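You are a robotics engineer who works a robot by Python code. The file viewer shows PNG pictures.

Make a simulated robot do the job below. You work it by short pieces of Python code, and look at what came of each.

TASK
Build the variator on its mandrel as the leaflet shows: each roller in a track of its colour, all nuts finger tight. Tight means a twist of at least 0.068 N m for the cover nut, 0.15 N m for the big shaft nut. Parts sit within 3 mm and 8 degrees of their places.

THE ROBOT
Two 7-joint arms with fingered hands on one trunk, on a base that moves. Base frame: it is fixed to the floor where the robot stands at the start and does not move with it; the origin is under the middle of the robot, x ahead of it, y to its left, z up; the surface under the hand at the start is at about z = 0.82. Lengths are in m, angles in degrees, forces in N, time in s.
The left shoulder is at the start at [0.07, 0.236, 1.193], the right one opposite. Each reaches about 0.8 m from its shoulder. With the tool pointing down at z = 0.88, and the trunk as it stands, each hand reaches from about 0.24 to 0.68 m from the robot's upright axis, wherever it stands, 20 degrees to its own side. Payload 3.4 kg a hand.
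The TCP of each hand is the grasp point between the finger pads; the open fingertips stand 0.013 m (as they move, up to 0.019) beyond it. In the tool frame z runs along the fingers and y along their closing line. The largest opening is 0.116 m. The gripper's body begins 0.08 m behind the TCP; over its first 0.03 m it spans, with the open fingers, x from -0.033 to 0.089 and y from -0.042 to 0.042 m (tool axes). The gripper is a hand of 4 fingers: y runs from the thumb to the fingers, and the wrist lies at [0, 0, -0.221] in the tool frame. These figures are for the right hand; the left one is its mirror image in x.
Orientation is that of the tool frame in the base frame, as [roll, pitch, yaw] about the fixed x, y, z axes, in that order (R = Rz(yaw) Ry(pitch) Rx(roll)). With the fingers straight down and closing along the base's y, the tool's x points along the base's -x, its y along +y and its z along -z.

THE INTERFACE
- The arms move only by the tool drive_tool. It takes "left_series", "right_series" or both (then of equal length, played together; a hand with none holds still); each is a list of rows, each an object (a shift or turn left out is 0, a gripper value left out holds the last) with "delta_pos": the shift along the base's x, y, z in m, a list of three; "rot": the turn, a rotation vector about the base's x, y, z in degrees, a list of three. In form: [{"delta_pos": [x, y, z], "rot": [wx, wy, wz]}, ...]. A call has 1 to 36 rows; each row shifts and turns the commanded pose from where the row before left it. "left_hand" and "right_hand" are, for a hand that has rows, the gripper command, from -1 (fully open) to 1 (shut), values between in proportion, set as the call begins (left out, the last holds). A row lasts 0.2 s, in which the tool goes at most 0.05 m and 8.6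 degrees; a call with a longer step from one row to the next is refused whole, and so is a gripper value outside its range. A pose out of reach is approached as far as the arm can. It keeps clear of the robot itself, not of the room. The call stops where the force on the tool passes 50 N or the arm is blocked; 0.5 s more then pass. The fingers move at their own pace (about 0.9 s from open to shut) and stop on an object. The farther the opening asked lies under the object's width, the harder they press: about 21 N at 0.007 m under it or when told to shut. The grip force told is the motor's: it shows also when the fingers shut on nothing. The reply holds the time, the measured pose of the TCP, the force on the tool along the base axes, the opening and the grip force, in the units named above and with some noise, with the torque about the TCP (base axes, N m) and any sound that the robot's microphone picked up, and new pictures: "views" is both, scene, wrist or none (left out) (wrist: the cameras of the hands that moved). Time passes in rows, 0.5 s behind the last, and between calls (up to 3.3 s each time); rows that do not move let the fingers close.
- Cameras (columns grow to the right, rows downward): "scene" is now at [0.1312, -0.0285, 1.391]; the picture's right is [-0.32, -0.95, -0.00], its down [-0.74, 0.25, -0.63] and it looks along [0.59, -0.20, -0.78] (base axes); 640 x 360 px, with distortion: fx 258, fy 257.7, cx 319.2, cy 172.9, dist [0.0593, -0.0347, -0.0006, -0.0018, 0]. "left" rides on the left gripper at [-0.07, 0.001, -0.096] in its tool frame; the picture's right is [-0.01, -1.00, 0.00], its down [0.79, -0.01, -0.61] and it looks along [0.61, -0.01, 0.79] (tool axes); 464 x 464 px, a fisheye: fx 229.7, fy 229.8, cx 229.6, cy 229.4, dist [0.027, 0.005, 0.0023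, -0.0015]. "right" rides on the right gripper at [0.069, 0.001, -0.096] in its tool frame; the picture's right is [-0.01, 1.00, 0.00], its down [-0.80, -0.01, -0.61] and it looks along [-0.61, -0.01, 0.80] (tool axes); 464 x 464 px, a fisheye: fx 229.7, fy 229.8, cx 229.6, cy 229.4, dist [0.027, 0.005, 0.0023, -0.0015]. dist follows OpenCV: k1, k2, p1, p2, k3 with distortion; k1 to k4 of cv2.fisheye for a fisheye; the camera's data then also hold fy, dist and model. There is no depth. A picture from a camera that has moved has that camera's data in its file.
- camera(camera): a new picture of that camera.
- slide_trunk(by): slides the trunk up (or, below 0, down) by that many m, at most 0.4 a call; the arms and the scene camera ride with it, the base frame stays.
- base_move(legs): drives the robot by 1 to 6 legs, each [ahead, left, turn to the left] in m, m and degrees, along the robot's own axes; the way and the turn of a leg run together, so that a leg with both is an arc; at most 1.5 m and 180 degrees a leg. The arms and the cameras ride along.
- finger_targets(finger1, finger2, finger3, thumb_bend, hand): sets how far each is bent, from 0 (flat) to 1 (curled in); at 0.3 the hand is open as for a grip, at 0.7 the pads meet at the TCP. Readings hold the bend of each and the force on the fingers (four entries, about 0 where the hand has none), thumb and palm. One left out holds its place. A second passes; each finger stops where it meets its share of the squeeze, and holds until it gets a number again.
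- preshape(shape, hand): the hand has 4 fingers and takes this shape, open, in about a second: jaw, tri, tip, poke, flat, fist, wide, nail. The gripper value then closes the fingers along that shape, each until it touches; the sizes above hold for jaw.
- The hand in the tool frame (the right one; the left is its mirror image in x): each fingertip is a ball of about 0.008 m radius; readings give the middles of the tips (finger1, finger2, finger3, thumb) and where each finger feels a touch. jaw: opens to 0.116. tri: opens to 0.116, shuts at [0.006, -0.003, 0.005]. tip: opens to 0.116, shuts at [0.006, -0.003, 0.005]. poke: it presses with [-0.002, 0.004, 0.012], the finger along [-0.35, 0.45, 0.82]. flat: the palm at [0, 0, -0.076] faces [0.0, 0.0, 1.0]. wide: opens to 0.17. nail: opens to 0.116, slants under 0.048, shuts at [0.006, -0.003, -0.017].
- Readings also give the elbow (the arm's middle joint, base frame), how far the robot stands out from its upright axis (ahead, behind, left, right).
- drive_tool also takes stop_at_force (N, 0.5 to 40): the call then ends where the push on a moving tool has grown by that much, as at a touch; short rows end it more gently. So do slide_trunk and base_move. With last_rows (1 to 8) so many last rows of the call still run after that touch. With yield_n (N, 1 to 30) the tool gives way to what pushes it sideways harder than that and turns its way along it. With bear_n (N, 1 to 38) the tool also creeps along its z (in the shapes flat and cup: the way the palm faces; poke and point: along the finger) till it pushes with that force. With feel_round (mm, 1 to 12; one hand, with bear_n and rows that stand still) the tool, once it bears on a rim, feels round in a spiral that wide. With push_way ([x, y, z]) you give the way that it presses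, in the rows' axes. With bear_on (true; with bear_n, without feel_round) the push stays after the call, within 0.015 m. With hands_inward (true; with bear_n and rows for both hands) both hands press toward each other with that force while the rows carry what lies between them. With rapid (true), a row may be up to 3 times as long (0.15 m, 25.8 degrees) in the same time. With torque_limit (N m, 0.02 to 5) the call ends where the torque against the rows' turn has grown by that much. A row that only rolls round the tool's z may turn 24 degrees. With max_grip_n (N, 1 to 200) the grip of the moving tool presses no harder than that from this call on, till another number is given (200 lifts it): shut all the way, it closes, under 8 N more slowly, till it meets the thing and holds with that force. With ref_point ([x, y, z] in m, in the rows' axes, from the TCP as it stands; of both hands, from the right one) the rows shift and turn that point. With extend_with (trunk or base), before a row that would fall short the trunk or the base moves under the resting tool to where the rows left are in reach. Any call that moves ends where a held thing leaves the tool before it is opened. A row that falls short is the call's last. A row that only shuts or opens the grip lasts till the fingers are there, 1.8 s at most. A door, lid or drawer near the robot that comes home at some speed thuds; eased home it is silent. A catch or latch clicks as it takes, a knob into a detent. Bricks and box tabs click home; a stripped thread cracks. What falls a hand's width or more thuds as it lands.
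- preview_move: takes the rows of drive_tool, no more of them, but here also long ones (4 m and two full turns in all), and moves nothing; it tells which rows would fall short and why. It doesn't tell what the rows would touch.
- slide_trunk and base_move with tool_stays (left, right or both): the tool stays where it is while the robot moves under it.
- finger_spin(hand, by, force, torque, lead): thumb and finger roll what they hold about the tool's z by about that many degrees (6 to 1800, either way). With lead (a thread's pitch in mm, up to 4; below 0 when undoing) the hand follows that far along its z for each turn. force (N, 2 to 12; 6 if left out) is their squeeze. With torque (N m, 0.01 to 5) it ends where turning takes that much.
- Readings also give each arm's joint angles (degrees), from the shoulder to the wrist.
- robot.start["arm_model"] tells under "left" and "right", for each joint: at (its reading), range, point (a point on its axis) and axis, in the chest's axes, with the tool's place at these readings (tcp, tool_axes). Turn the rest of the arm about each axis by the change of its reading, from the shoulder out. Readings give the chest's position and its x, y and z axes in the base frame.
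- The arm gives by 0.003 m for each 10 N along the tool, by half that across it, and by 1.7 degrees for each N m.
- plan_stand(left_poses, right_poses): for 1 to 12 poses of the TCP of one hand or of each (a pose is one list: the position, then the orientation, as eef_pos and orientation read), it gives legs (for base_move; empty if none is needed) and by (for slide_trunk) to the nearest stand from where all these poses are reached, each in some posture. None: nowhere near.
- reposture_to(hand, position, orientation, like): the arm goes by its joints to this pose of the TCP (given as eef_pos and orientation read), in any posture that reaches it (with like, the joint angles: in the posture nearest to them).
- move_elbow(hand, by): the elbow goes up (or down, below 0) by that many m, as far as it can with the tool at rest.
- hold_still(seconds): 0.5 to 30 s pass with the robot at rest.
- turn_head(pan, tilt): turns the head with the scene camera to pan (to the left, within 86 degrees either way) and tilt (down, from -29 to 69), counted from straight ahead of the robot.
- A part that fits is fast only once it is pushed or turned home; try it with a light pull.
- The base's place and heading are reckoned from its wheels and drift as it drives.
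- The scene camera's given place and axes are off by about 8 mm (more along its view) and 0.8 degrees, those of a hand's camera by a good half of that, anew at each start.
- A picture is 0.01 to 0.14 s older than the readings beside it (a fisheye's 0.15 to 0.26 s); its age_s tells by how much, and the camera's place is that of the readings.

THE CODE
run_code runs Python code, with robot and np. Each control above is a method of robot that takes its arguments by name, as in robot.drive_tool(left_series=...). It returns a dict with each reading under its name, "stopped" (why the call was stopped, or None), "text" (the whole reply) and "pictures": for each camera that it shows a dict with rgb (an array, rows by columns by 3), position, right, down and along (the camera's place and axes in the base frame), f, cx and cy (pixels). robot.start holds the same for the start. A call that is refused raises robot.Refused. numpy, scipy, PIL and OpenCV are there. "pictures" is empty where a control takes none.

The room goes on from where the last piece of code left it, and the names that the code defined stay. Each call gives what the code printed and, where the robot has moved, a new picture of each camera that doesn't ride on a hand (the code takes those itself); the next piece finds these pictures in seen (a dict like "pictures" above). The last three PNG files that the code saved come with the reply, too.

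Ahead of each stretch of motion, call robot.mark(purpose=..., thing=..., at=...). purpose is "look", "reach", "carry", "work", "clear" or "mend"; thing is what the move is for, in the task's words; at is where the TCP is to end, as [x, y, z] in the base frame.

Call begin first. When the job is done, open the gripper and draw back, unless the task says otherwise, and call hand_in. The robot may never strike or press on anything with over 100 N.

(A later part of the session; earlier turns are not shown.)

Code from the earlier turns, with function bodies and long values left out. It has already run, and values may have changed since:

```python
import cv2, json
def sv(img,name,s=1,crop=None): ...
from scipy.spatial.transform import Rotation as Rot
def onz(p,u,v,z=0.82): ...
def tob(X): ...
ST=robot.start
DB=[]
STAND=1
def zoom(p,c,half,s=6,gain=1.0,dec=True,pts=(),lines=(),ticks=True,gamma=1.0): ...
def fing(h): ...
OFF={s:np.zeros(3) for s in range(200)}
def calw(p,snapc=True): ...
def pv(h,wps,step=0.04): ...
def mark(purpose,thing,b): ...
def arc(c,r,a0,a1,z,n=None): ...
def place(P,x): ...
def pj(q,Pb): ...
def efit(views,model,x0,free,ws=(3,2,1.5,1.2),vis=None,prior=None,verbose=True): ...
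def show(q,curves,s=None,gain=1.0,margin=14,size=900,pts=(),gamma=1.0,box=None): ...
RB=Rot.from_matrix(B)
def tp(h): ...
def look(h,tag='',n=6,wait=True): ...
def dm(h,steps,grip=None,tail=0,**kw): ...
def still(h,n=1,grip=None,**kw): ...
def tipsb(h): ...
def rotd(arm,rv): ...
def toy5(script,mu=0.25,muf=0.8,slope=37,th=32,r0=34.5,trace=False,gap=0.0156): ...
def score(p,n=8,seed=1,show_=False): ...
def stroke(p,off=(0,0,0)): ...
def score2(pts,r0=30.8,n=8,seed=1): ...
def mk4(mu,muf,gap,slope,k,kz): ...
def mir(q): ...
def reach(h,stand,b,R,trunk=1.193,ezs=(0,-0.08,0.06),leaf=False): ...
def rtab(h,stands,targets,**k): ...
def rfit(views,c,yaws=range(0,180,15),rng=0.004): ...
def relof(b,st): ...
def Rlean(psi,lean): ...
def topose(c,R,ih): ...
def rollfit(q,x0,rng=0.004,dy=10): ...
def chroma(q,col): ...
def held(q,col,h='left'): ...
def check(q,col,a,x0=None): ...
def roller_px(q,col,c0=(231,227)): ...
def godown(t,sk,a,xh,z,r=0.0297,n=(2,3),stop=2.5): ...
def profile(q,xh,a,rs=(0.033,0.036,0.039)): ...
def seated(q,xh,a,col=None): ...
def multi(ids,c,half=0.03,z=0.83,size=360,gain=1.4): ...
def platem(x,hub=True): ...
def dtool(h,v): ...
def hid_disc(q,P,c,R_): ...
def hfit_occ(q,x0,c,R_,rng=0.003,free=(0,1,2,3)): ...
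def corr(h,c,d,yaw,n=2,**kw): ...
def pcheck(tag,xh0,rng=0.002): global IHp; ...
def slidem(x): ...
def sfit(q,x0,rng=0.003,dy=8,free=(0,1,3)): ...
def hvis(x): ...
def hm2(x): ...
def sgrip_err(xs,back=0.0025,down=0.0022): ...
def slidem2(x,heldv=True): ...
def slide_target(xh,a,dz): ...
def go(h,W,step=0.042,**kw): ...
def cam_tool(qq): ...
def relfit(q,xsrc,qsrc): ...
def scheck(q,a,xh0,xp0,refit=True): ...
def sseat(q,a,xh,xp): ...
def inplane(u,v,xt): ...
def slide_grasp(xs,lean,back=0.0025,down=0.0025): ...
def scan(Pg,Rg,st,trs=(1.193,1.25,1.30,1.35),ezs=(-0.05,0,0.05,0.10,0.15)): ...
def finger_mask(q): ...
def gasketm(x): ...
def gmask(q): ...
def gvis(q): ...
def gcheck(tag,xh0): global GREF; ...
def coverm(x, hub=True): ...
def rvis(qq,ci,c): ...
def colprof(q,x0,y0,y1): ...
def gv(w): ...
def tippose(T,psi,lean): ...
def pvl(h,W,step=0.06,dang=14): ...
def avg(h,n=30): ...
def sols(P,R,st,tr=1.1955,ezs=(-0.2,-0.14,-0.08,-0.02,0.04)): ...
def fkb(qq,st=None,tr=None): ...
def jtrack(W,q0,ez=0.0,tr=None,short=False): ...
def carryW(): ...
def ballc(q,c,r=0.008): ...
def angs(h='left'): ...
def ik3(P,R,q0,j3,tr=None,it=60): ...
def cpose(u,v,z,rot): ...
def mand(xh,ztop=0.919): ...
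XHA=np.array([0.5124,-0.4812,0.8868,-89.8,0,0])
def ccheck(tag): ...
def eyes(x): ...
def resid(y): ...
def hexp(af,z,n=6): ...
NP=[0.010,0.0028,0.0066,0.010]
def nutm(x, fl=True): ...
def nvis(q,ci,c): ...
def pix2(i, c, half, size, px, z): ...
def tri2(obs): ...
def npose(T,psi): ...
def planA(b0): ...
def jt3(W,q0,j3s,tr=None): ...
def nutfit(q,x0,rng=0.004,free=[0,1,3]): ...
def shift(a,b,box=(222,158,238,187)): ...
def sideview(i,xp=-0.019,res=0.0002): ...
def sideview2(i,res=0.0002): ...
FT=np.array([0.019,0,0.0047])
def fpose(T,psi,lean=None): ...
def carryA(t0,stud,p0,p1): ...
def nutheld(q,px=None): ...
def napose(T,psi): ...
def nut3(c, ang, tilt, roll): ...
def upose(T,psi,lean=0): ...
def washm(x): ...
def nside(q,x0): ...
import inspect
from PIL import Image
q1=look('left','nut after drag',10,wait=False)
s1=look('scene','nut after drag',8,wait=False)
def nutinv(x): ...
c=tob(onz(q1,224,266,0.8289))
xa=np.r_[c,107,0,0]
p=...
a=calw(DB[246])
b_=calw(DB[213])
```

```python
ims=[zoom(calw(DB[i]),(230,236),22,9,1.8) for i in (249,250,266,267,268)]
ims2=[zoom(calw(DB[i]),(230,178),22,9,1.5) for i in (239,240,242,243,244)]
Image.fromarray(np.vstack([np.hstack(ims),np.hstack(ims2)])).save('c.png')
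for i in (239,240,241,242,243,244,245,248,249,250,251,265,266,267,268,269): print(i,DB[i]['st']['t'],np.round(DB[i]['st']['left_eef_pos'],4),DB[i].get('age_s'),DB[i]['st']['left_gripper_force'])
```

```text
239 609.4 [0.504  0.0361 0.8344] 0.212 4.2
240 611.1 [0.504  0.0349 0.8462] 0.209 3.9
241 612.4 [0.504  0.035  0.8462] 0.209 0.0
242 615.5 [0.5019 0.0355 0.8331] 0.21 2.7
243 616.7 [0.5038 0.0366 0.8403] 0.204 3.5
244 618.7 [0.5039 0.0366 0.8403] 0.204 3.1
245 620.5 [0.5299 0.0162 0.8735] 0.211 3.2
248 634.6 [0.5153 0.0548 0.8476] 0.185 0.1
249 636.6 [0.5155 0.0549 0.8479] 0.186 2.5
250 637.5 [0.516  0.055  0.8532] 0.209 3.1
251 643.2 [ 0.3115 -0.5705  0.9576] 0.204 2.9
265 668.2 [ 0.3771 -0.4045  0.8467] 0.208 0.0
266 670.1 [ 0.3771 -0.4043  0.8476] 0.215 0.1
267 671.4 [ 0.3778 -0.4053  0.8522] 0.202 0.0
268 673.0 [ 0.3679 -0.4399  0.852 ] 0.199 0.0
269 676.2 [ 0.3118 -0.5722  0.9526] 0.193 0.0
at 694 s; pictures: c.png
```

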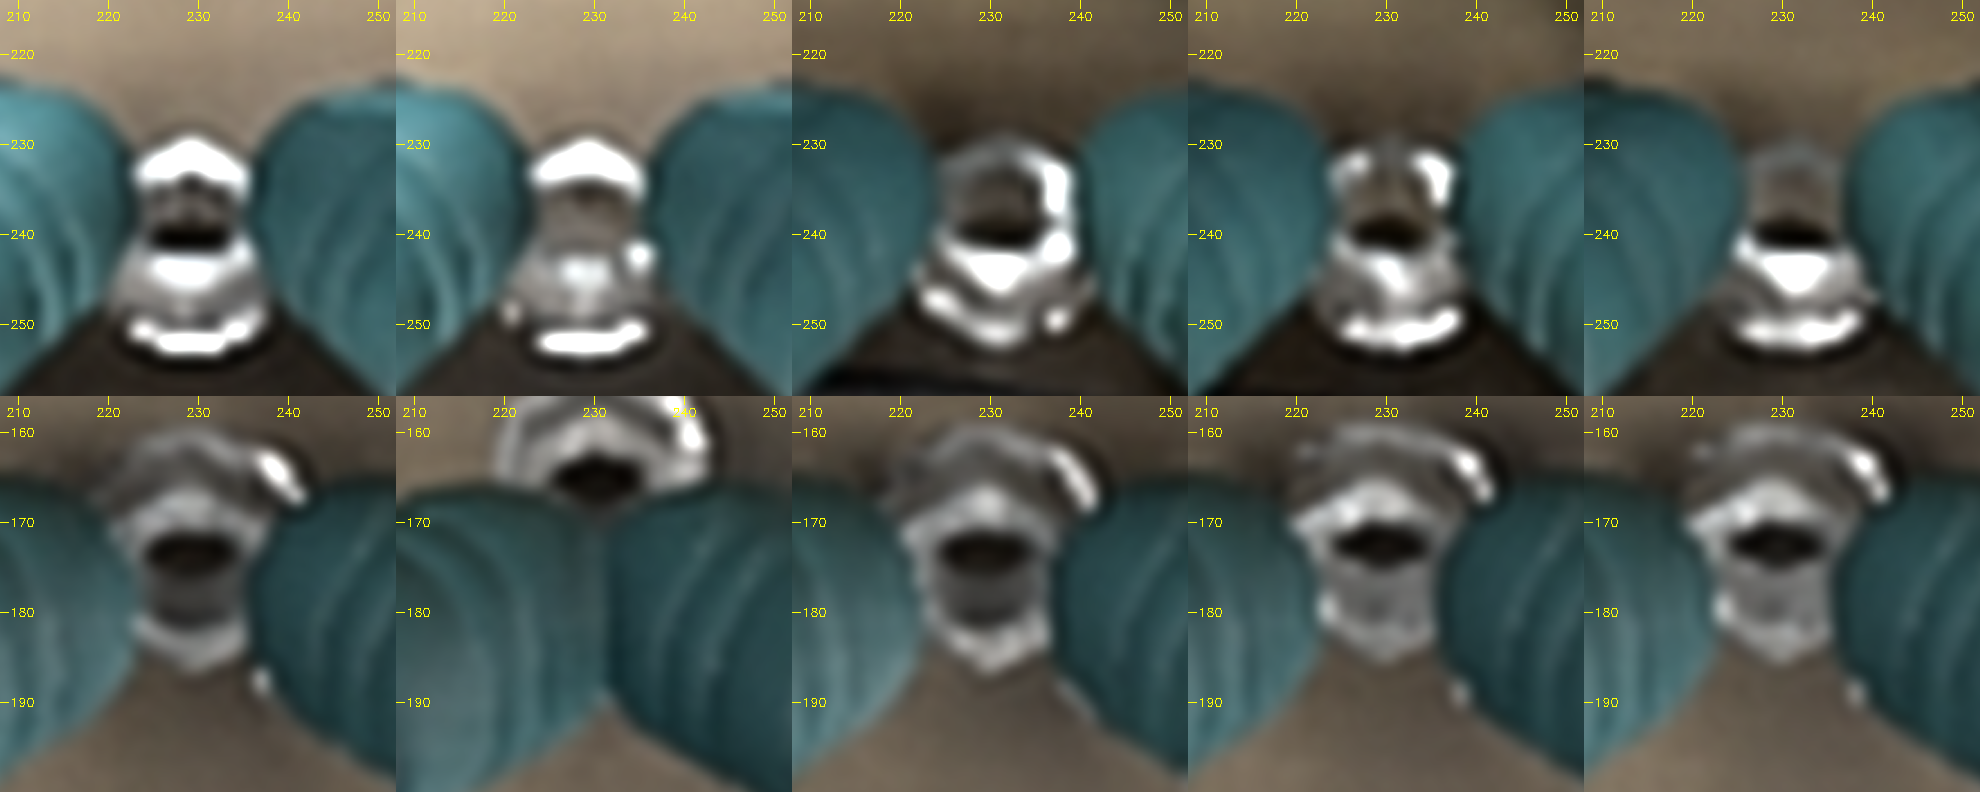

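```python
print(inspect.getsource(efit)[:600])
xa=efit([q1],lambda x:[place(P,x) for P in [arc((0,0),0.0065,0,360,0,36)]],xa,[0,1],ws=(1.5,1.2,1.0)); print(xa)
b,R=tp('left'); F1=b+(RB*R).apply(FT); print(F1)
T=np.r_[xa[:2]+0.002*np.array([np.cos(np.radians(287)),np.sin(np.radians(287))]),0.8305]; print(T)
mark('mend','cover nut',b+T-F1)
d=T-F1
r=dm('left',[(0*d,0,1),(0.1*d,0,1),(0.8*d,0,4),(0.1*d,0,1)],grip=gv(0.020),max_grip_n=200,tail=1); fing('left')
q2=look('left','over inverted nut',4,wait=False); print(tipsb('left'))
Image.fromarray(zoom(q2,(230,238),36,12,1.8,pts=[pj(q2,np.r_[T[:2],0.8289])[0]])).save('c.png')
```

```text
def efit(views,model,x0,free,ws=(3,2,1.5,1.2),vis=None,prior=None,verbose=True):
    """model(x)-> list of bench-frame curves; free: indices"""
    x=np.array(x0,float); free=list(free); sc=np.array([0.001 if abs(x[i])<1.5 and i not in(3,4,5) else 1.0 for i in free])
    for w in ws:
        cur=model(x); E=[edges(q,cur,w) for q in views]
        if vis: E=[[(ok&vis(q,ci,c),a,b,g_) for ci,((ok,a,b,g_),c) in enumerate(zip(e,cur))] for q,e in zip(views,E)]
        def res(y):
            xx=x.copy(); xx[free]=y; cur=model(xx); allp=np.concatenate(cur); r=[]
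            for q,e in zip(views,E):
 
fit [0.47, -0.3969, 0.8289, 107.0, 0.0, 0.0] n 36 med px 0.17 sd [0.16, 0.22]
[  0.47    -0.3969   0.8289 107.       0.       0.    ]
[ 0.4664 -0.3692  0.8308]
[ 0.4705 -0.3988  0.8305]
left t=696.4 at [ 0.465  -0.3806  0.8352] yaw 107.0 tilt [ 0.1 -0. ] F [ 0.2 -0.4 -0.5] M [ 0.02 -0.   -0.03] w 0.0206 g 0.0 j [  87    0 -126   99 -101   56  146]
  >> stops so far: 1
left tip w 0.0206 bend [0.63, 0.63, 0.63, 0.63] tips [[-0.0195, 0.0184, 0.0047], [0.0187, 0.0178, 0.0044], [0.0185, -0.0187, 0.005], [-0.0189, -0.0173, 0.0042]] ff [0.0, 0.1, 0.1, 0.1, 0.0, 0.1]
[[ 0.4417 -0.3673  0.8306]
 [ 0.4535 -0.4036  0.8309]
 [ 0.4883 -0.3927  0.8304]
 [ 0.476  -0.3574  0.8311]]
at 696 s; pictures: scene, c.png
```

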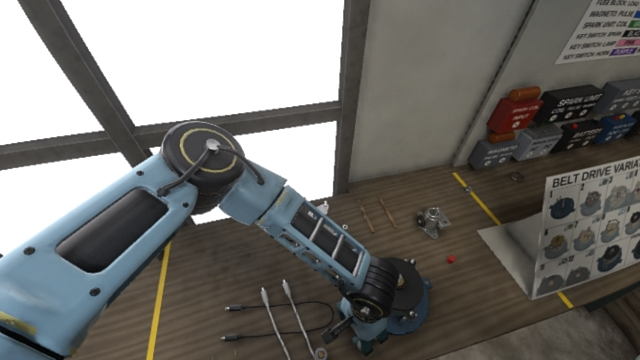

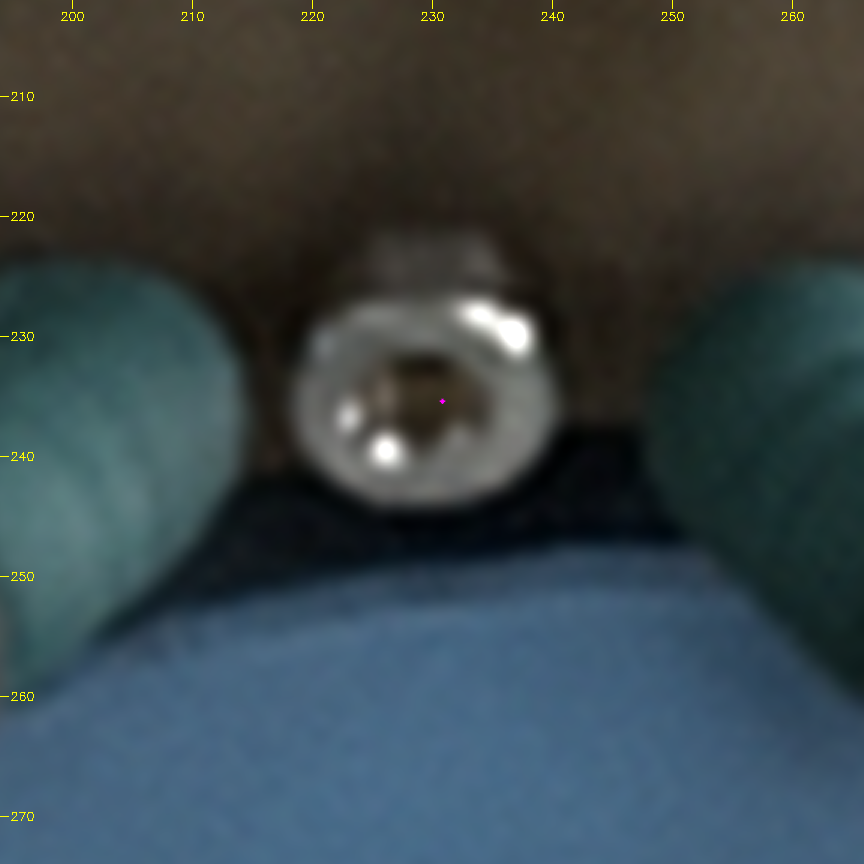

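```python
fl=lambda x:[place(P,x) for P in [arc((0,0),0.0065,0,360,0,36)]]
x2=efit([q2],fl,np.r_[tob(onz(q2,229.3,235.6,0.8289)),107,0,0],[0,1],ws=(1.5,1.2,1.0))
x12=efit([q1,q2],fl,x2,[0,1,2],ws=(2,1.5,1.2,1.0))
b,R=tp('left'); F2=b+(RB*R).apply(FT); print('FT',F2,'nut in tool',(RB*R).inv().apply(x2[:3]-b))
for u,v in ((200,254),(215,250.5),(230,248.5),(245,247.3)):
    p=tob(onz(q2,u,v,0.830)); print(p,np.linalg.norm(p[:2]-XHA[:2]),(RB*R).inv().apply(p-b))
```

```text
fit [0.4697, -0.3998, 0.8289, 107.0, 0.0, 0.0] n 36 med px 0.39 sd [0.17, 0.17]
fit [0.4686, -0.3957, 0.8336, 107.0, 0.0, 0.0] n 65 med px 0.27 sd [0.43, 1.31, 1.55]
FT [ 0.4706 -0.3987  0.8306] nut in tool [0.0198 0.0011 0.0064]
[ 0.456  -0.4187  0.83  ] 0.08415540353875181 [0.0339 0.0198 0.0053]
[ 0.4645 -0.4127  0.83  ] 0.08359328713103883 [0.0306 0.0099 0.0053]
[ 0.473  -0.4082  0.83  ] 0.08297763067802924 [0.0288 0.0004 0.0054]
[ 0.4816 -0.4044  0.83  ] 0.08275360719468651 [ 0.0277 -0.0089  0.0054]
at 696 s; pictures: none, as the robot has not moved
```

```python
r=still('left',3,grip=1.0,max_grip_n=2.5); fing('left'); angs()
q3=look('left','inverted pinched',4,wait=False)
Image.fromarray(np.hstack([zoom(q2,(230,238),30,12,1.8),zoom(q3,(230,238),30,12,1.8)])).save('c.png')
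```

```text
left t=697.8 at [ 0.465  -0.3805  0.8353] yaw 107.0 tilt [ 0.1 -0. ] F [ 0.3 -0.8  1.1] M [-0.02  0.    0.03] w 0.0023 g 2.3 j [  87    0 -126  100 -101   56  146]
  >> stops so far: 1
left tip w 0.0023 bend [0.71, 0.68, 0.68, 0.71] tips [[-0.0188, 0.0067, 0.0044], [0.0189, 0.0108, 0.0049], [0.0188, -0.0107, 0.0052], [-0.0184, -0.0071, 0.0037]] ff [0.1, 3.5, 3.5, 0.0, 0.0, 0.0]
contact offsets (bench), angle under equator, place [([4.3, 2.0, -1.8], 20.7, [0.4645, -0.3998, 0.8286]), ([-3.9, -1.3, -1.7], 22.6, [0.4768, -0.3967, 0.8285])]
at 698 s; pictures: scene, c.png
```

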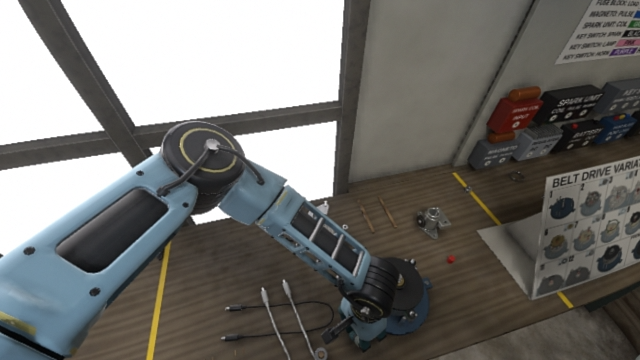

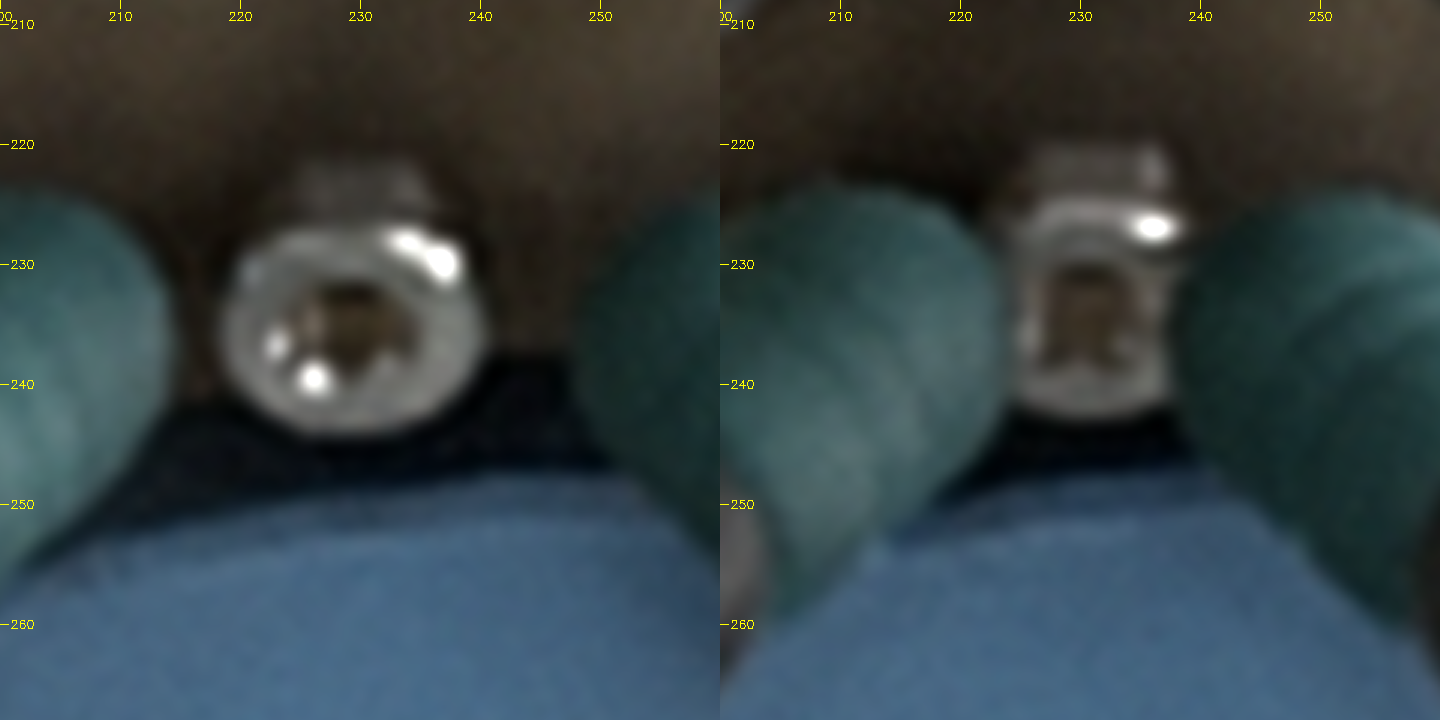

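```python
b,R=tp('left'); F2=b+(RB*R).apply(FT); d=np.array([0.470,-0.346,0.8308])-F2
mark('mend','cover nut',b+d)
r=dm('left',[(0.05*d,0,1),(0.88*d,0,9),(0.07*d,0,1)]); fing('left'); angs()
q4=look('left','inverted dragged',4,wait=False)
Image.fromarray(np.hstack([zoom(q3,(230,238),30,12,1.8),zoom(q4,(230,238),30,12,1.8)])).save('c.png'); sv(q4['rgb'],'a.png',2)
```

```text
left t=700.5 at [ 0.4644 -0.3278  0.8355] yaw 107.0 tilt [ 0.1 -0. ] F [ 0.7 -0.6  0.9] M [-0.07 -0.03 -0.03] w 0.0018 g 2.3 j [  85   11 -125  112 -111   59  150]
  >> stops so far: 1
left tip w 0.0018 bend [0.71, 0.68, 0.68, 0.71] tips [[-0.0188, 0.0067, 0.0044], [0.0189, 0.0108, 0.0049], [0.0188, -0.0107, 0.0052], [-0.0184, -0.0071, 0.0037]] ff [0.1, 3.2, 3.0, 0.1, 0.1, 0.0]
contact offsets (bench), angle under equator, place [([4.9, 2.1, -3.5], 33.2, [0.4645, -0.3469, 0.8271]), ([-5.5, -1.6, -2.6], 24.6, [0.4747, -0.3442, 0.8277])]
at 701 s; pictures: scene, c.png, a.png
```

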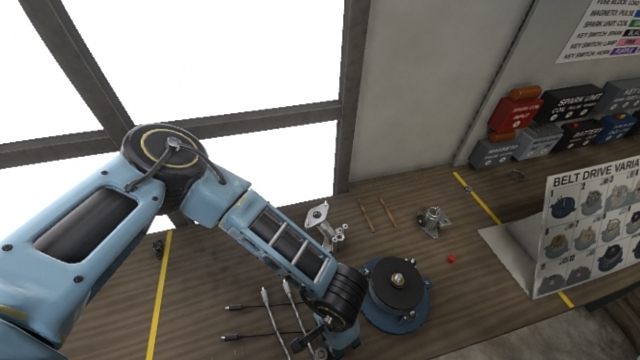

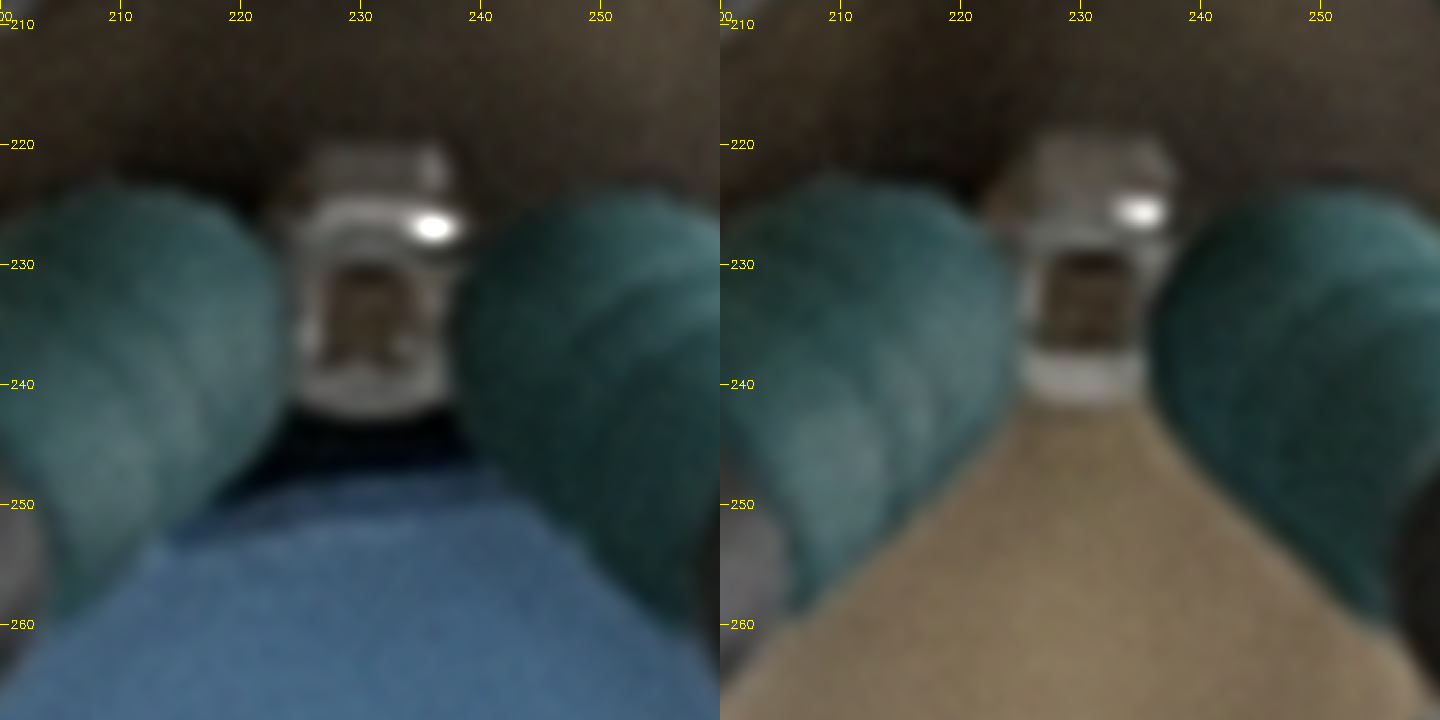

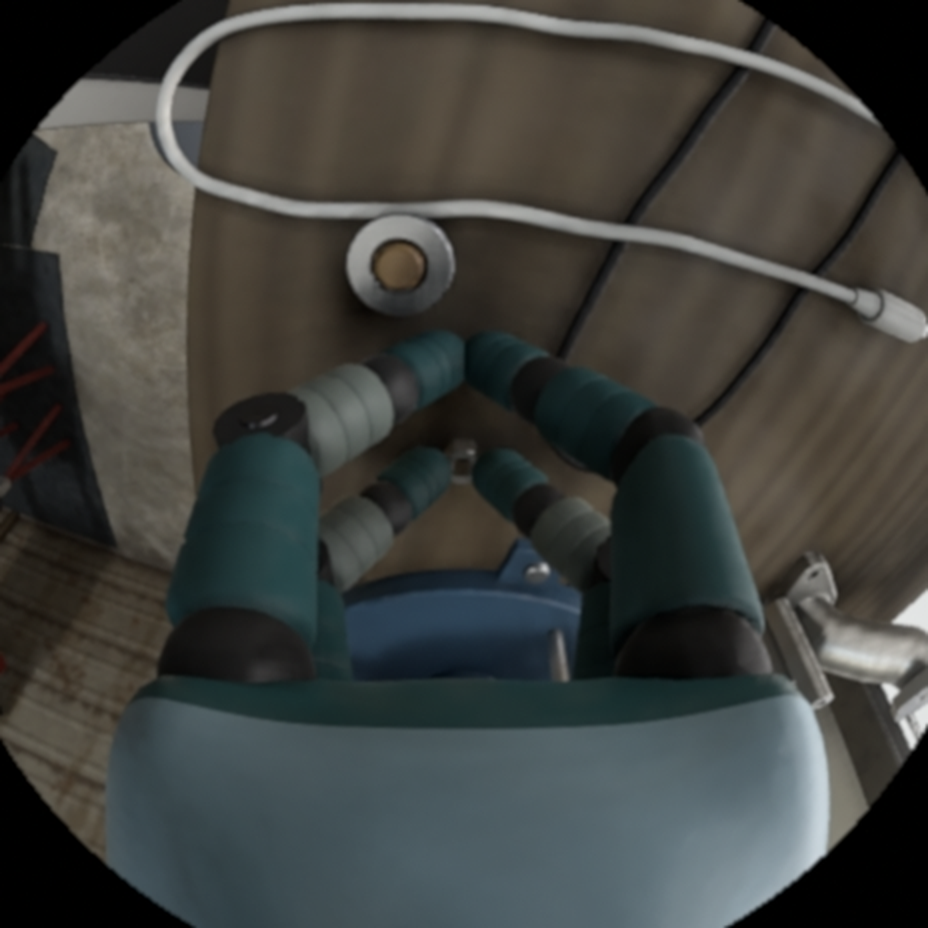

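```python
for i in (262,265,269):
    st=DB[i]['st']; R_=Rot.from_euler('xyz',st['left_orientation'],degrees=True); Rb=RB*Rot.from_rotvec([0,0,OFF[STAND][2]])*R_; z=Rb.apply([0,0,1]); print(i,np.degrees(np.arctan2(z[1],z[0])),np.degrees(np.arccos(-z[2])),st['chest position'])
b,R=tp('left'); NA=np.r_[(b+(RB*R).apply(FT))[:2],0.8289]+[0,0.0005,0]; print(NA)
def arcW(T0,T1,psi0,psi1,l0,l1,n=6,lift=0.0):
    return [fpose(np.asarray(T0)+(np.asarray(T1)-T0)*s+[0,0,lift*np.sin(np.pi*s)],psi0+(psi1-psi0)*s,l0+(l1-l0)*s) for s in np.linspace(0,1,n+1)[1:]]
T0=NA+[0,0,0.028]; T1=NA+[0,0,0.028]
W=[fpose(T0,107,0)]+arcW(T0,T1,107,195,0,-66,6)
q0=np.array(ST['left_joint angles'])
jt3(W,q0,[-125,-120])
r=pv('left',W)
```

```text
262 -163.71071261342536 63.70211331328807 [0.1343, -0.2566, 1.2607]
265 -170.15203933619176 64.2001687447338 [0.1342, -0.2568, 1.2607]
269 -158.36283021457177 64.30037798514633 [0.1338, -0.2582, 1.262]
[ 0.4701 -0.345   0.8289]
[90, 11, -125, 114, -105, 58, 150] m 22 e 0.000 tcp [ 0.464 -0.327  0.862] wrist [ 0.465 -0.327  1.083] elb [ 0.62 -0.12  1.25]
[91, 5, -124, 104, -86, 62, 152] m 20 e 0.000 tcp [ 0.461 -0.33   0.865] wrist [ 0.483 -0.366  1.082] elb [ 0.61 -0.15  1.25]
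[89, 4, -123, 93, -71, 66, 151] m 21 e 0.000 tcp [ 0.459 -0.334  0.868] wrist [ 0.519 -0.391  1.074] elb [ 0.6  -0.15  1.24]
[85, 5, -122, 84, -57, 69, 151] m 21 e 0.000 tcp [ 0.458 -0.339  0.871] wrist [ 0.564 -0.397  1.057] elb [ 0.6  -0.15  1.22]
[81, 9, -122, 77, -46, 71, 150] m 22 e 0.000 tcp [ 0.46  -0.342  0.873] wrist [ 0.609 -0.381  1.033] elb [ 0.61 -0.13  1.2 ]
[76, 14, -121, 73, -34, 71, 149] m 23 e 0.000 tcp [ 0.463 -0.345  0.875] wrist [ 0.644 -0.344  1.002] elb [ 0.61 -0.1   1.18]
[71, 21, -120, 72, -22, 68, 145] m 27 e 0.000 tcp [ 0.467 -0.346  0.876] wrist [ 0.662 -0.294  0.966] elb [ 0.61 -0.07  1.16]
preview left : every row is in reach
at 701 s; pictures: scene
```

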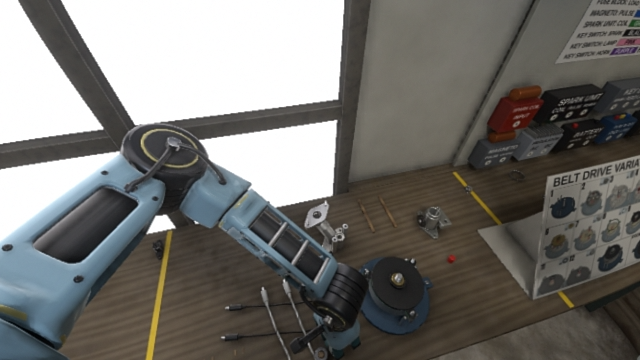

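```python
b,R=tp('left'); mark('mend','cover nut',b+[0,0,0.003])
r=dm('left',[([0,0,0],0,1),([0,0,0.003],0,1)],grip=gv(0.017),max_grip_n=200); fing('left')
q5=look('left','inverted free',8,wait=False)
x5=efit([q5],fl,np.r_[NA,107,0,0],[0,1],ws=(3,1.5,1.2,1.0))
Image.fromarray(np.hstack([show(q5,nutinv(x5),gain=2.2,margin=8,size=700),show(q5,[],box=np.concatenate(nutinv(x5)),gain=2.4,margin=8,size=700) if False else cv2.resize(zoom(q5,pj(q5,x5[:3]+[0,0,-0.004])[0],20,17,2.4),(700,700))])).save('c.png')
```

```text
left t=702.0 at [ 0.4645 -0.3273  0.8386] yaw 107.0 tilt [ 0.1 -0.1] F [ 0.3  0.5 -0.2] M [ 0.02  0.03 -0.02] w 0.0164 g 0.0 j [  85   11 -125  112 -110   59  150]
  >> stops so far: 1
left tip w 0.0164 bend [0.64, 0.64, 0.64, 0.65] tips [[-0.0187, 0.0165, 0.0054], [0.0185, 0.0169, 0.0053], [0.0191, -0.0154, 0.0044], [-0.019, -0.0173, 0.0052]] ff [0.0, 0.1, 0.0, 0.1, 0.0, 0.0]
fit [0.4703, -0.3457, 0.8289, 107.0, 0.0, 0.0] n 36 med px 0.24 sd [0.17, 0.21]
at 702 s; pictures: scene, c.png
```

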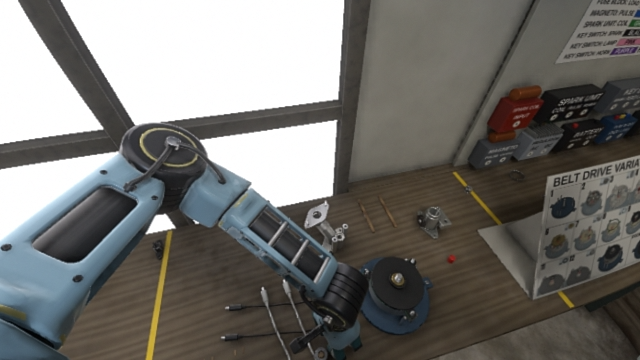

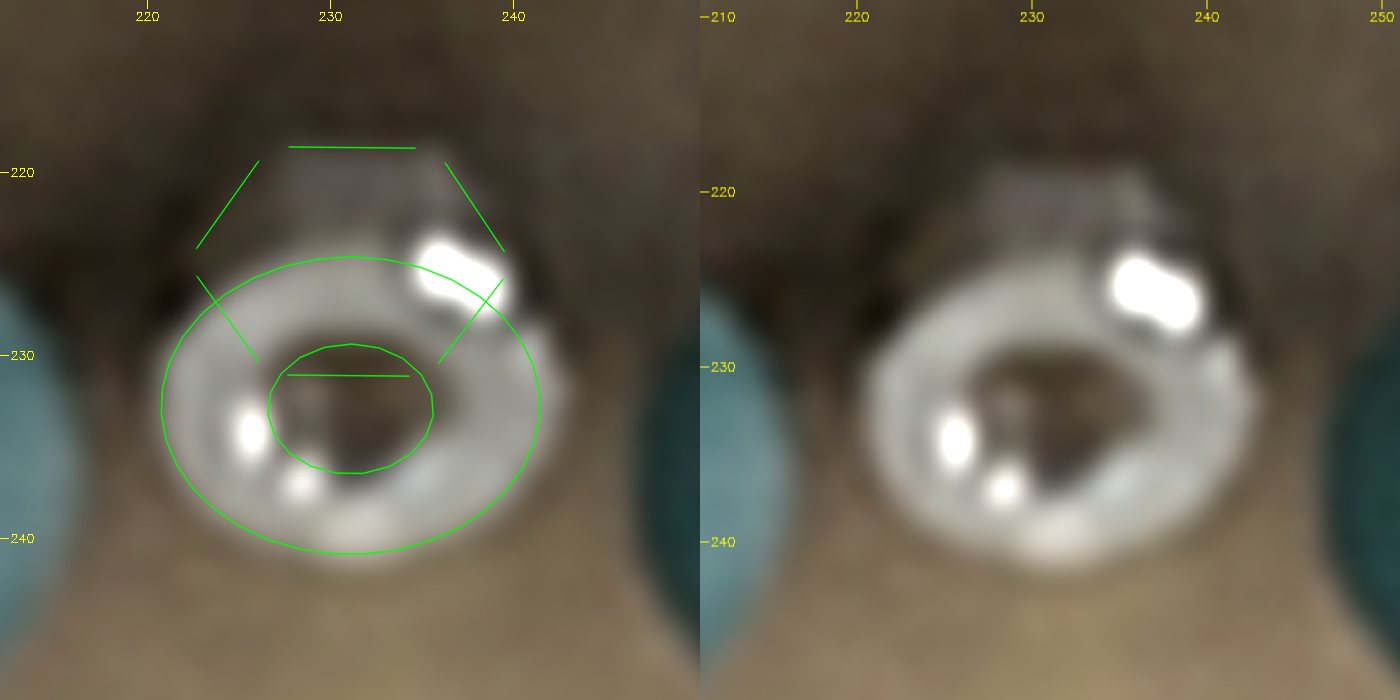

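```python
def uv(a): return np.array([np.cos(np.radians(a)),np.sin(np.radians(a)),0.])
NA=x5[:3].copy(); e=uv(107)
Th=NA+(0.004-0.0162)*e+[0,0,0.008+0.004]
T0=NA+[0,0,0.024]; T1=Th+[0,0,0.012]
W=[fpose(T0,109,0),fpose(T0+[0,0,0.005],128,-5),fpose(T0+[0,0,0.006],150,-17),fpose(T0+[0,0,0.006],170,-33),fpose((T0+T1)/2+[0,0,0.004],187,-50),fpose(T1,197,-63),fpose(Th,197,-64)]
jt3(W,np.array(ST['left_joint angles']),[-125,-120])
mark('mend','cover nut',W[-1][0])
r=go('left',W,step=0.02,tail=1); fing('left')
q6=look('left','stroke1 hover',8,wait=False); print(tipsb('left'))
x6=efit([q6],fl,np.r_[NA,107,0,0],[0,1],ws=(3,1.5,1.2,1.0))
b,R=tp('left'); balls=[b+(RB*R).apply([0.019,s*0.0162,0.0047]) for s in (1,-1)]
Image.fromarray(show(q6,nutinv(x6)+[ballc(q6,c) for c in balls],gain=1.8,margin=8,size=800)).save('c.png'); sv(q6['rgb'],'a.png',2)
```

```text
[90, 11, -125, 113, -106, 58, 152] m 20 e 0.000 tcp [ 0.464 -0.328  0.858] wrist [ 0.464 -0.328  1.079] elb [ 0.62 -0.12  1.24]
[91, 8, -124, 110, -96, 59, 165] m 7 e 0.000 tcp [ 0.459 -0.331  0.864] wrist [ 0.471 -0.346  1.085] elb [ 0.61 -0.13  1.25]
[90, 8, -123, 100, -77, 59, 169] m 3 e 0.000 tcp [ 0.456 -0.337  0.869] wrist [ 0.512 -0.37   1.081] elb [ 0.61 -0.13  1.25]
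[86, 12, -122, 90, -56, 60, 165] m 7 e 0.000 tcp [ 0.457 -0.343  0.873] wrist [ 0.576 -0.364  1.059] elb [ 0.62 -0.11  1.23]
[79, 18, -122, 81, -37, 61, 156] m 16 e 0.000 tcp [ 0.464 -0.353  0.874] wrist [ 0.632 -0.332  1.017] elb [ 0.62 -0.09  1.2 ]
[72, 20, -121, 73, -22, 64, 147] m 25 e 0.000 tcp [ 0.47  -0.359  0.872] wrist [ 0.658 -0.301  0.973] elb [ 0.61 -0.07  1.17]
[70, 19, -120, 69, -23, 66, 145] m 27 e 0.000 tcp [ 0.47  -0.359  0.86 ] wrist [ 0.66  -0.3    0.957] elb [ 0.61 -0.08  1.16]
preview left : every row is in reach
left t=706.1 at [ 0.47   -0.3585  0.86  ] yaw -163.0 tilt [-49.2 -15.1] F [ 0.8  0.  -1. ] M [0.01 0.01 0.  ] w 0.0162 g 0.1 j [ 56  23 -97  70 -46  72 157]
  >> stops so far: 1
left tip w 0.0162 bend [0.64, 0.64, 0.64, 0.64] tips [[-0.0187, 0.0165, 0.0054], [0.0185, 0.0169, 0.0053], [0.0191, -0.0154, 0.0044], [-0.019, -0.0173, 0.0052]] ff [0.0, 0.0, 0.0, 0.0, 0.0, 0.1]
[[ 0.4615 -0.3792  0.8741]
 [ 0.4772 -0.3747  0.8407]
 [ 0.4689 -0.3435  0.8407]
 [ 0.4517 -0.3468  0.8746]]
fit [0.47, -0.344, 0.8289, 107.0, 0.0, 0.0] n 21 med px 0.37 sd [0.31, 0.34]
at 706 s; pictures: scene, c.png, a.png
```

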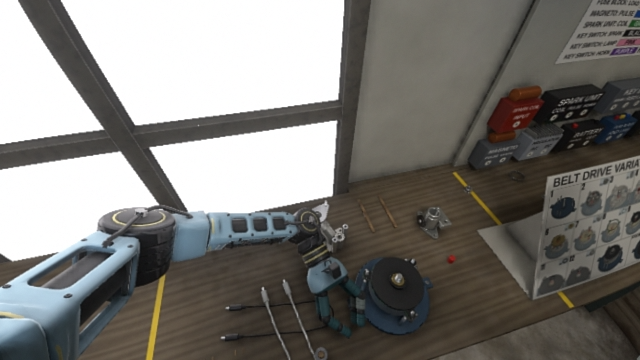

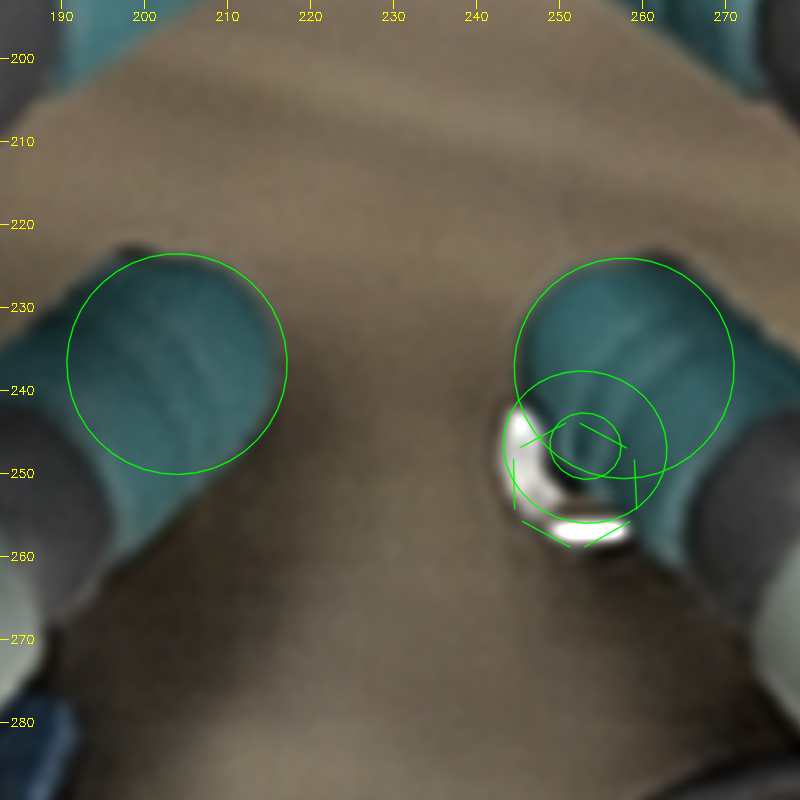

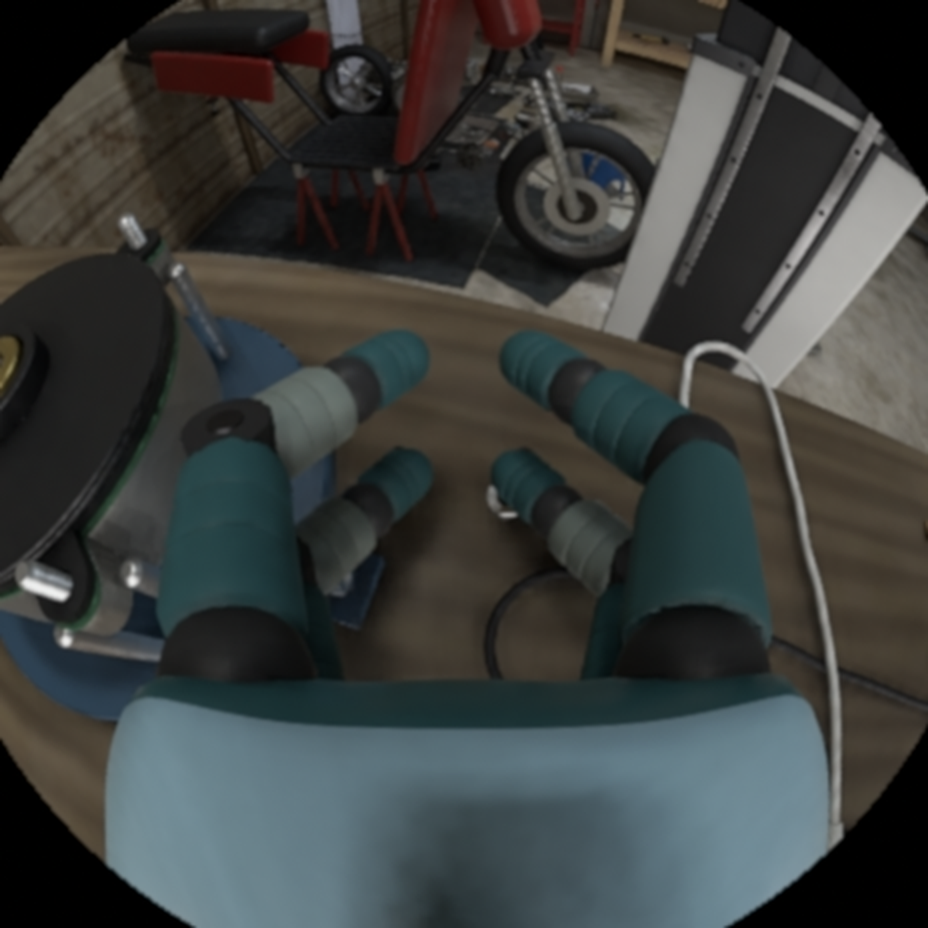

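```python
ball=balls[1]; n_=uv(197)
print('ball-nut',np.round(np.array([(ball-x6[:3])@e,(ball-x6[:3])@n_,(ball-x6[:3])[2]])*1e3,1),' vs earlier',np.round(np.array([(ball-NA)@e,(ball-NA)@n_])*1e3,1))
```

```text
ball-nut [ 1.6  1.3 11.8]  vs earlier [3.3 1.1]
at 706 s; pictures: none, as the robot has not moved
```

```python
r=dm('left',[(0.0023*e-0.001*n_+[0,0,-0.0025],0,2)])
r=still('left',4,bear_n=1.5,push_way=[0,0,-1]); fing('left'); angs()
q7=look('left','stroke1 touch',6,wait=False)
b,R=tp('left'); balls=[b+(RB*R).apply([0.019,s*0.0162,0.0047]) for s in (1,-1)]; print(balls[1])
x7=efit([q7],fl,x6,[0,1],ws=(2,1.5,1.2,1.0)); ball=balls[1]; print('ball-nut',np.round(np.array([(ball-x7[:3])@e,(ball-x7[:3])@n_,(ball-x7[:3])[2]])*1e3,1))
Image.fromarray(show(q7,nutinv(x7)+[ballc(q7,balls[1])],gain=1.8,margin=8,size=800)).save('c.png')
```

```text
left t=706.9 at [ 0.4694 -0.3571  0.8573] yaw -163.1 tilt [-49.3 -14.9] F [ 0.1 -0.9  1.2] M [ 0.03  0.02 -0.01] w 0.0162 g 0.1 j [ 56  24 -97  70 -46  72 156]
  >> stops so far: 1
left t=707.9 at [ 0.4711 -0.3573  0.857 ] yaw -163.1 tilt [-49.3 -14.8] F [-0.   0.1 -0.1] M [-0.05 -0.02 -0.01] w 0.0162 g 0.1 j [ 55  23 -97  70 -46  72 156]
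  >> stops so far: 1
left tip w 0.0162 bend [0.64, 0.64, 0.64, 0.64] tips [[-0.0187, 0.0165, 0.0054], [0.0185, 0.0169, 0.0053], [0.0191, -0.0154, 0.0044], [-0.019, -0.0173, 0.0052]] ff [0.0, 0.1, 0.1, 0.1, 0.0, 0.0]
contact offsets (bench), angle under equator, place []
[ 0.4703 -0.3405  0.838 ]
fit [0.4713, -0.3438, 0.8289, 107.0, 0.0, 0.0] n 20 med px 0.13 sd [0.29, 0.2]
ball-nut [ 3.5 -0.   9.1]
at 708 s; pictures: scene, c.png
```

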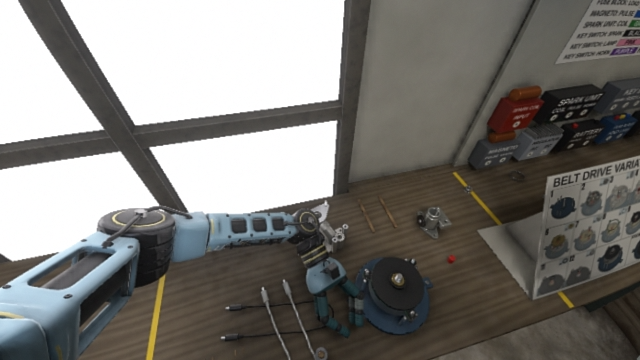

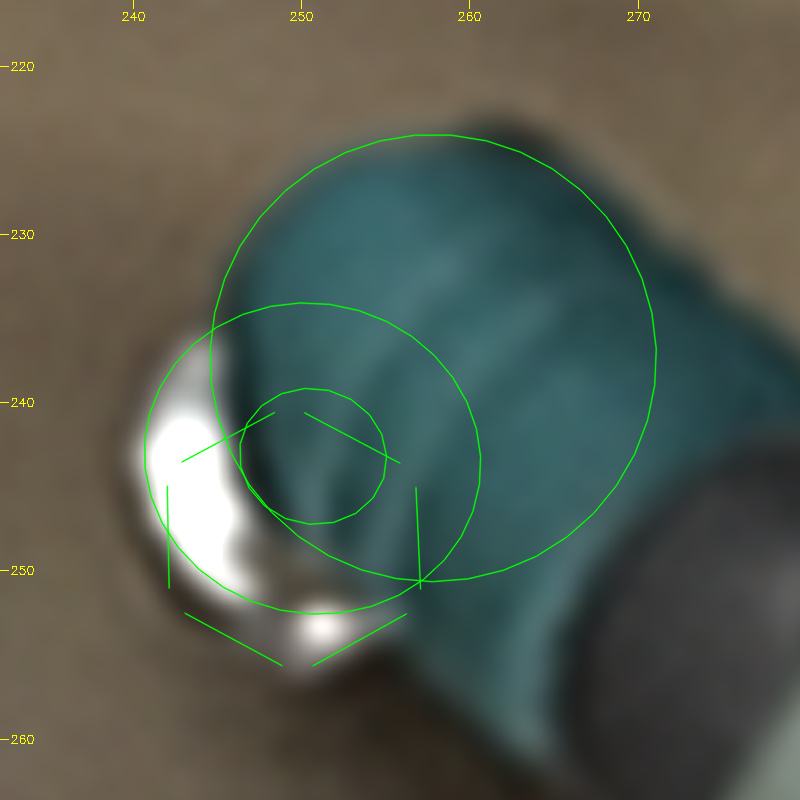

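```python
r=dm('left',[(0.0004*e+[0,0,-0.0022],0,2)],tail=1); fing('left'); angs()
b,R=tp('left'); print(b+(RB*R).apply([0.019,-0.0162,0.0047]))
```

```text
left t=708.6 at [ 0.4709 -0.3569  0.8548] yaw -163.1 tilt [-49.3 -14.8] F [-0.5  0.3  0.8] M [0.04 0.   0.02] w 0.0162 g 0.0 j [ 55  23 -97  69 -46  72 156]
  >> stops so far: 1
left tip w 0.0162 bend [0.64, 0.64, 0.64, 0.64] tips [[-0.0187, 0.0165, 0.0054], [0.0185, 0.0169, 0.0053], [0.0191, -0.0154, 0.0044], [-0.019, -0.0173, 0.0052]] ff [0.0, 0.0, 1.0, 0.0, 0.0, 0.0]
contact offsets (bench), angle under equator, place [([-1.3, 0.8, -7.3], 78.3, [0.4694, -0.34, 0.8285])]
[ 0.4702 -0.3401  0.8358]
at 709 s; pictures: scene
```

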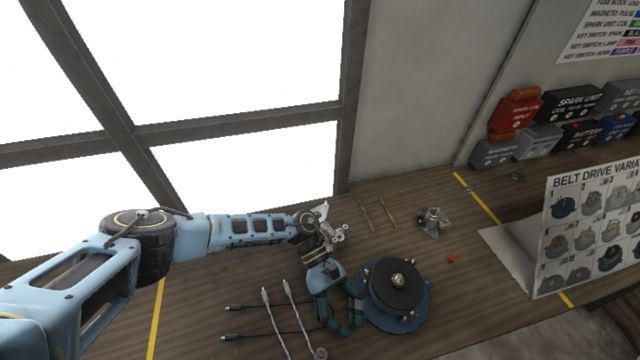

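```python
def stroke(pts,e,n=1,**kw):
    pts=np.array(pts,float)*1e-3; return dm('left',[((b_[0]-a_[0])*e+[0,0,b_[1]-a_[1]],0,n) for a_,b_ in zip(pts[:-1],pts[1:])],**kw)
mark('mend','cover nut',tp('left')[0]+0.018*e)
r=stroke([(-1.1,15.2),(-0.2,15.0),(1.2,15.0),(2.7,15.0),(4.2,14.9),(5.7,14.7),(7.2,14.4),(8.6,14.0),(10,13.5),(11.4,13.0),(13,12.8),(15,13.2),(17,14)],e,tail=1); fing('left')
q8=look('left','stroke1 done',8,wait=False)
Image.fromarray(zoom(q8,(234,243),32,13,1.6)).save('c.png')
```

```text
left t=711.4 at [ 0.4656 -0.3396  0.8536] yaw -163.1 tilt [-49.3 -14.8] F [ 0.3 -0.9 -0.8] M [ 0.    0.   -0.03] w 0.0162 g 0.1 j [ 55  26 -98  73 -47  71 156]
  >> stops so far: 1
left tip w 0.0162 bend [0.64, 0.64, 0.63, 0.64] tips [[-0.0187, 0.0165, 0.0054], [0.0185, 0.0169, 0.0053], [0.0194, -0.0171, 0.0055], [-0.019, -0.0173, 0.0052]] ff [0.0, 0.0, 0.0, 0.1, 0.0, 0.0]
at 711 s; pictures: scene, c.png
```

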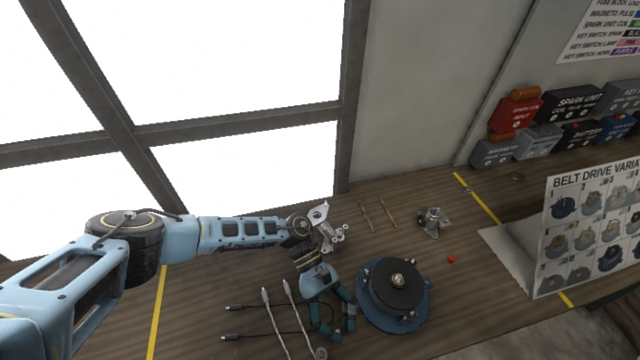

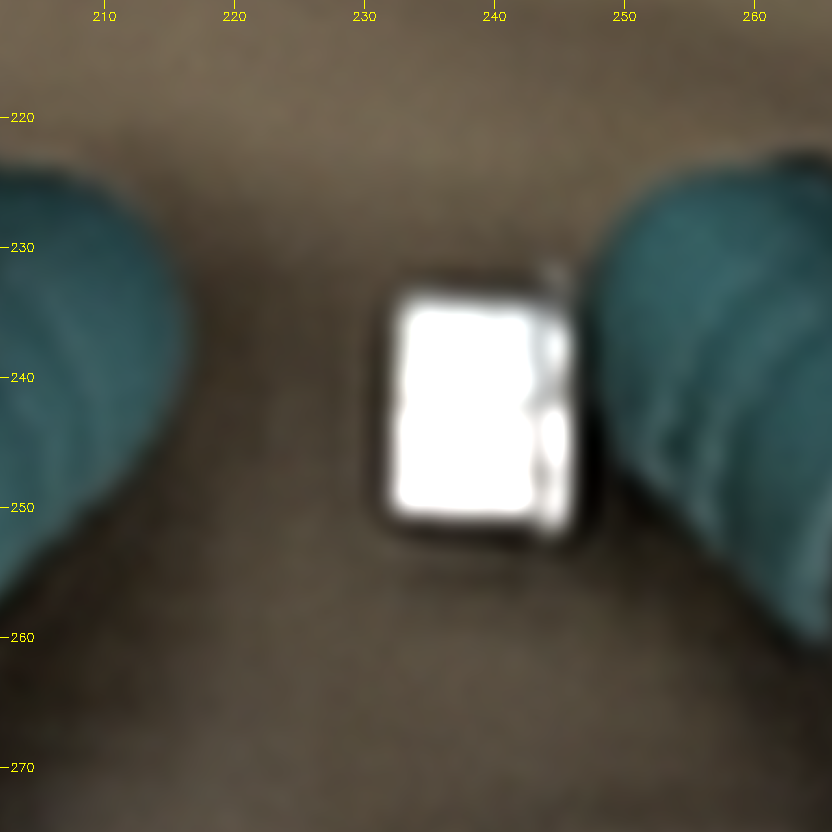

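```python
c=tob(onz(q8,245.8,241.8,0.8256)); print(c)
ims=[show(q8,nut3(c,107,0,rl),gain=0.9,margin=6,size=600) for rl in (0,30)]
Image.fromarray(np.hstack(ims)).save('c.png')
b,R=tp('left'); ball=b+(RB*R).apply([0.019,-0.0171,0.0047]); print(ball,np.round(np.array([(ball-c)@e,(ball-c)@n_,ball[2]-0.8206])*1e3,1))
```

```text
[ 0.4666 -0.3293  0.8256]
[ 0.4649 -0.322   0.8338] [ 7.5 -0.6 13.2]
at 711 s; pictures: c.png
```

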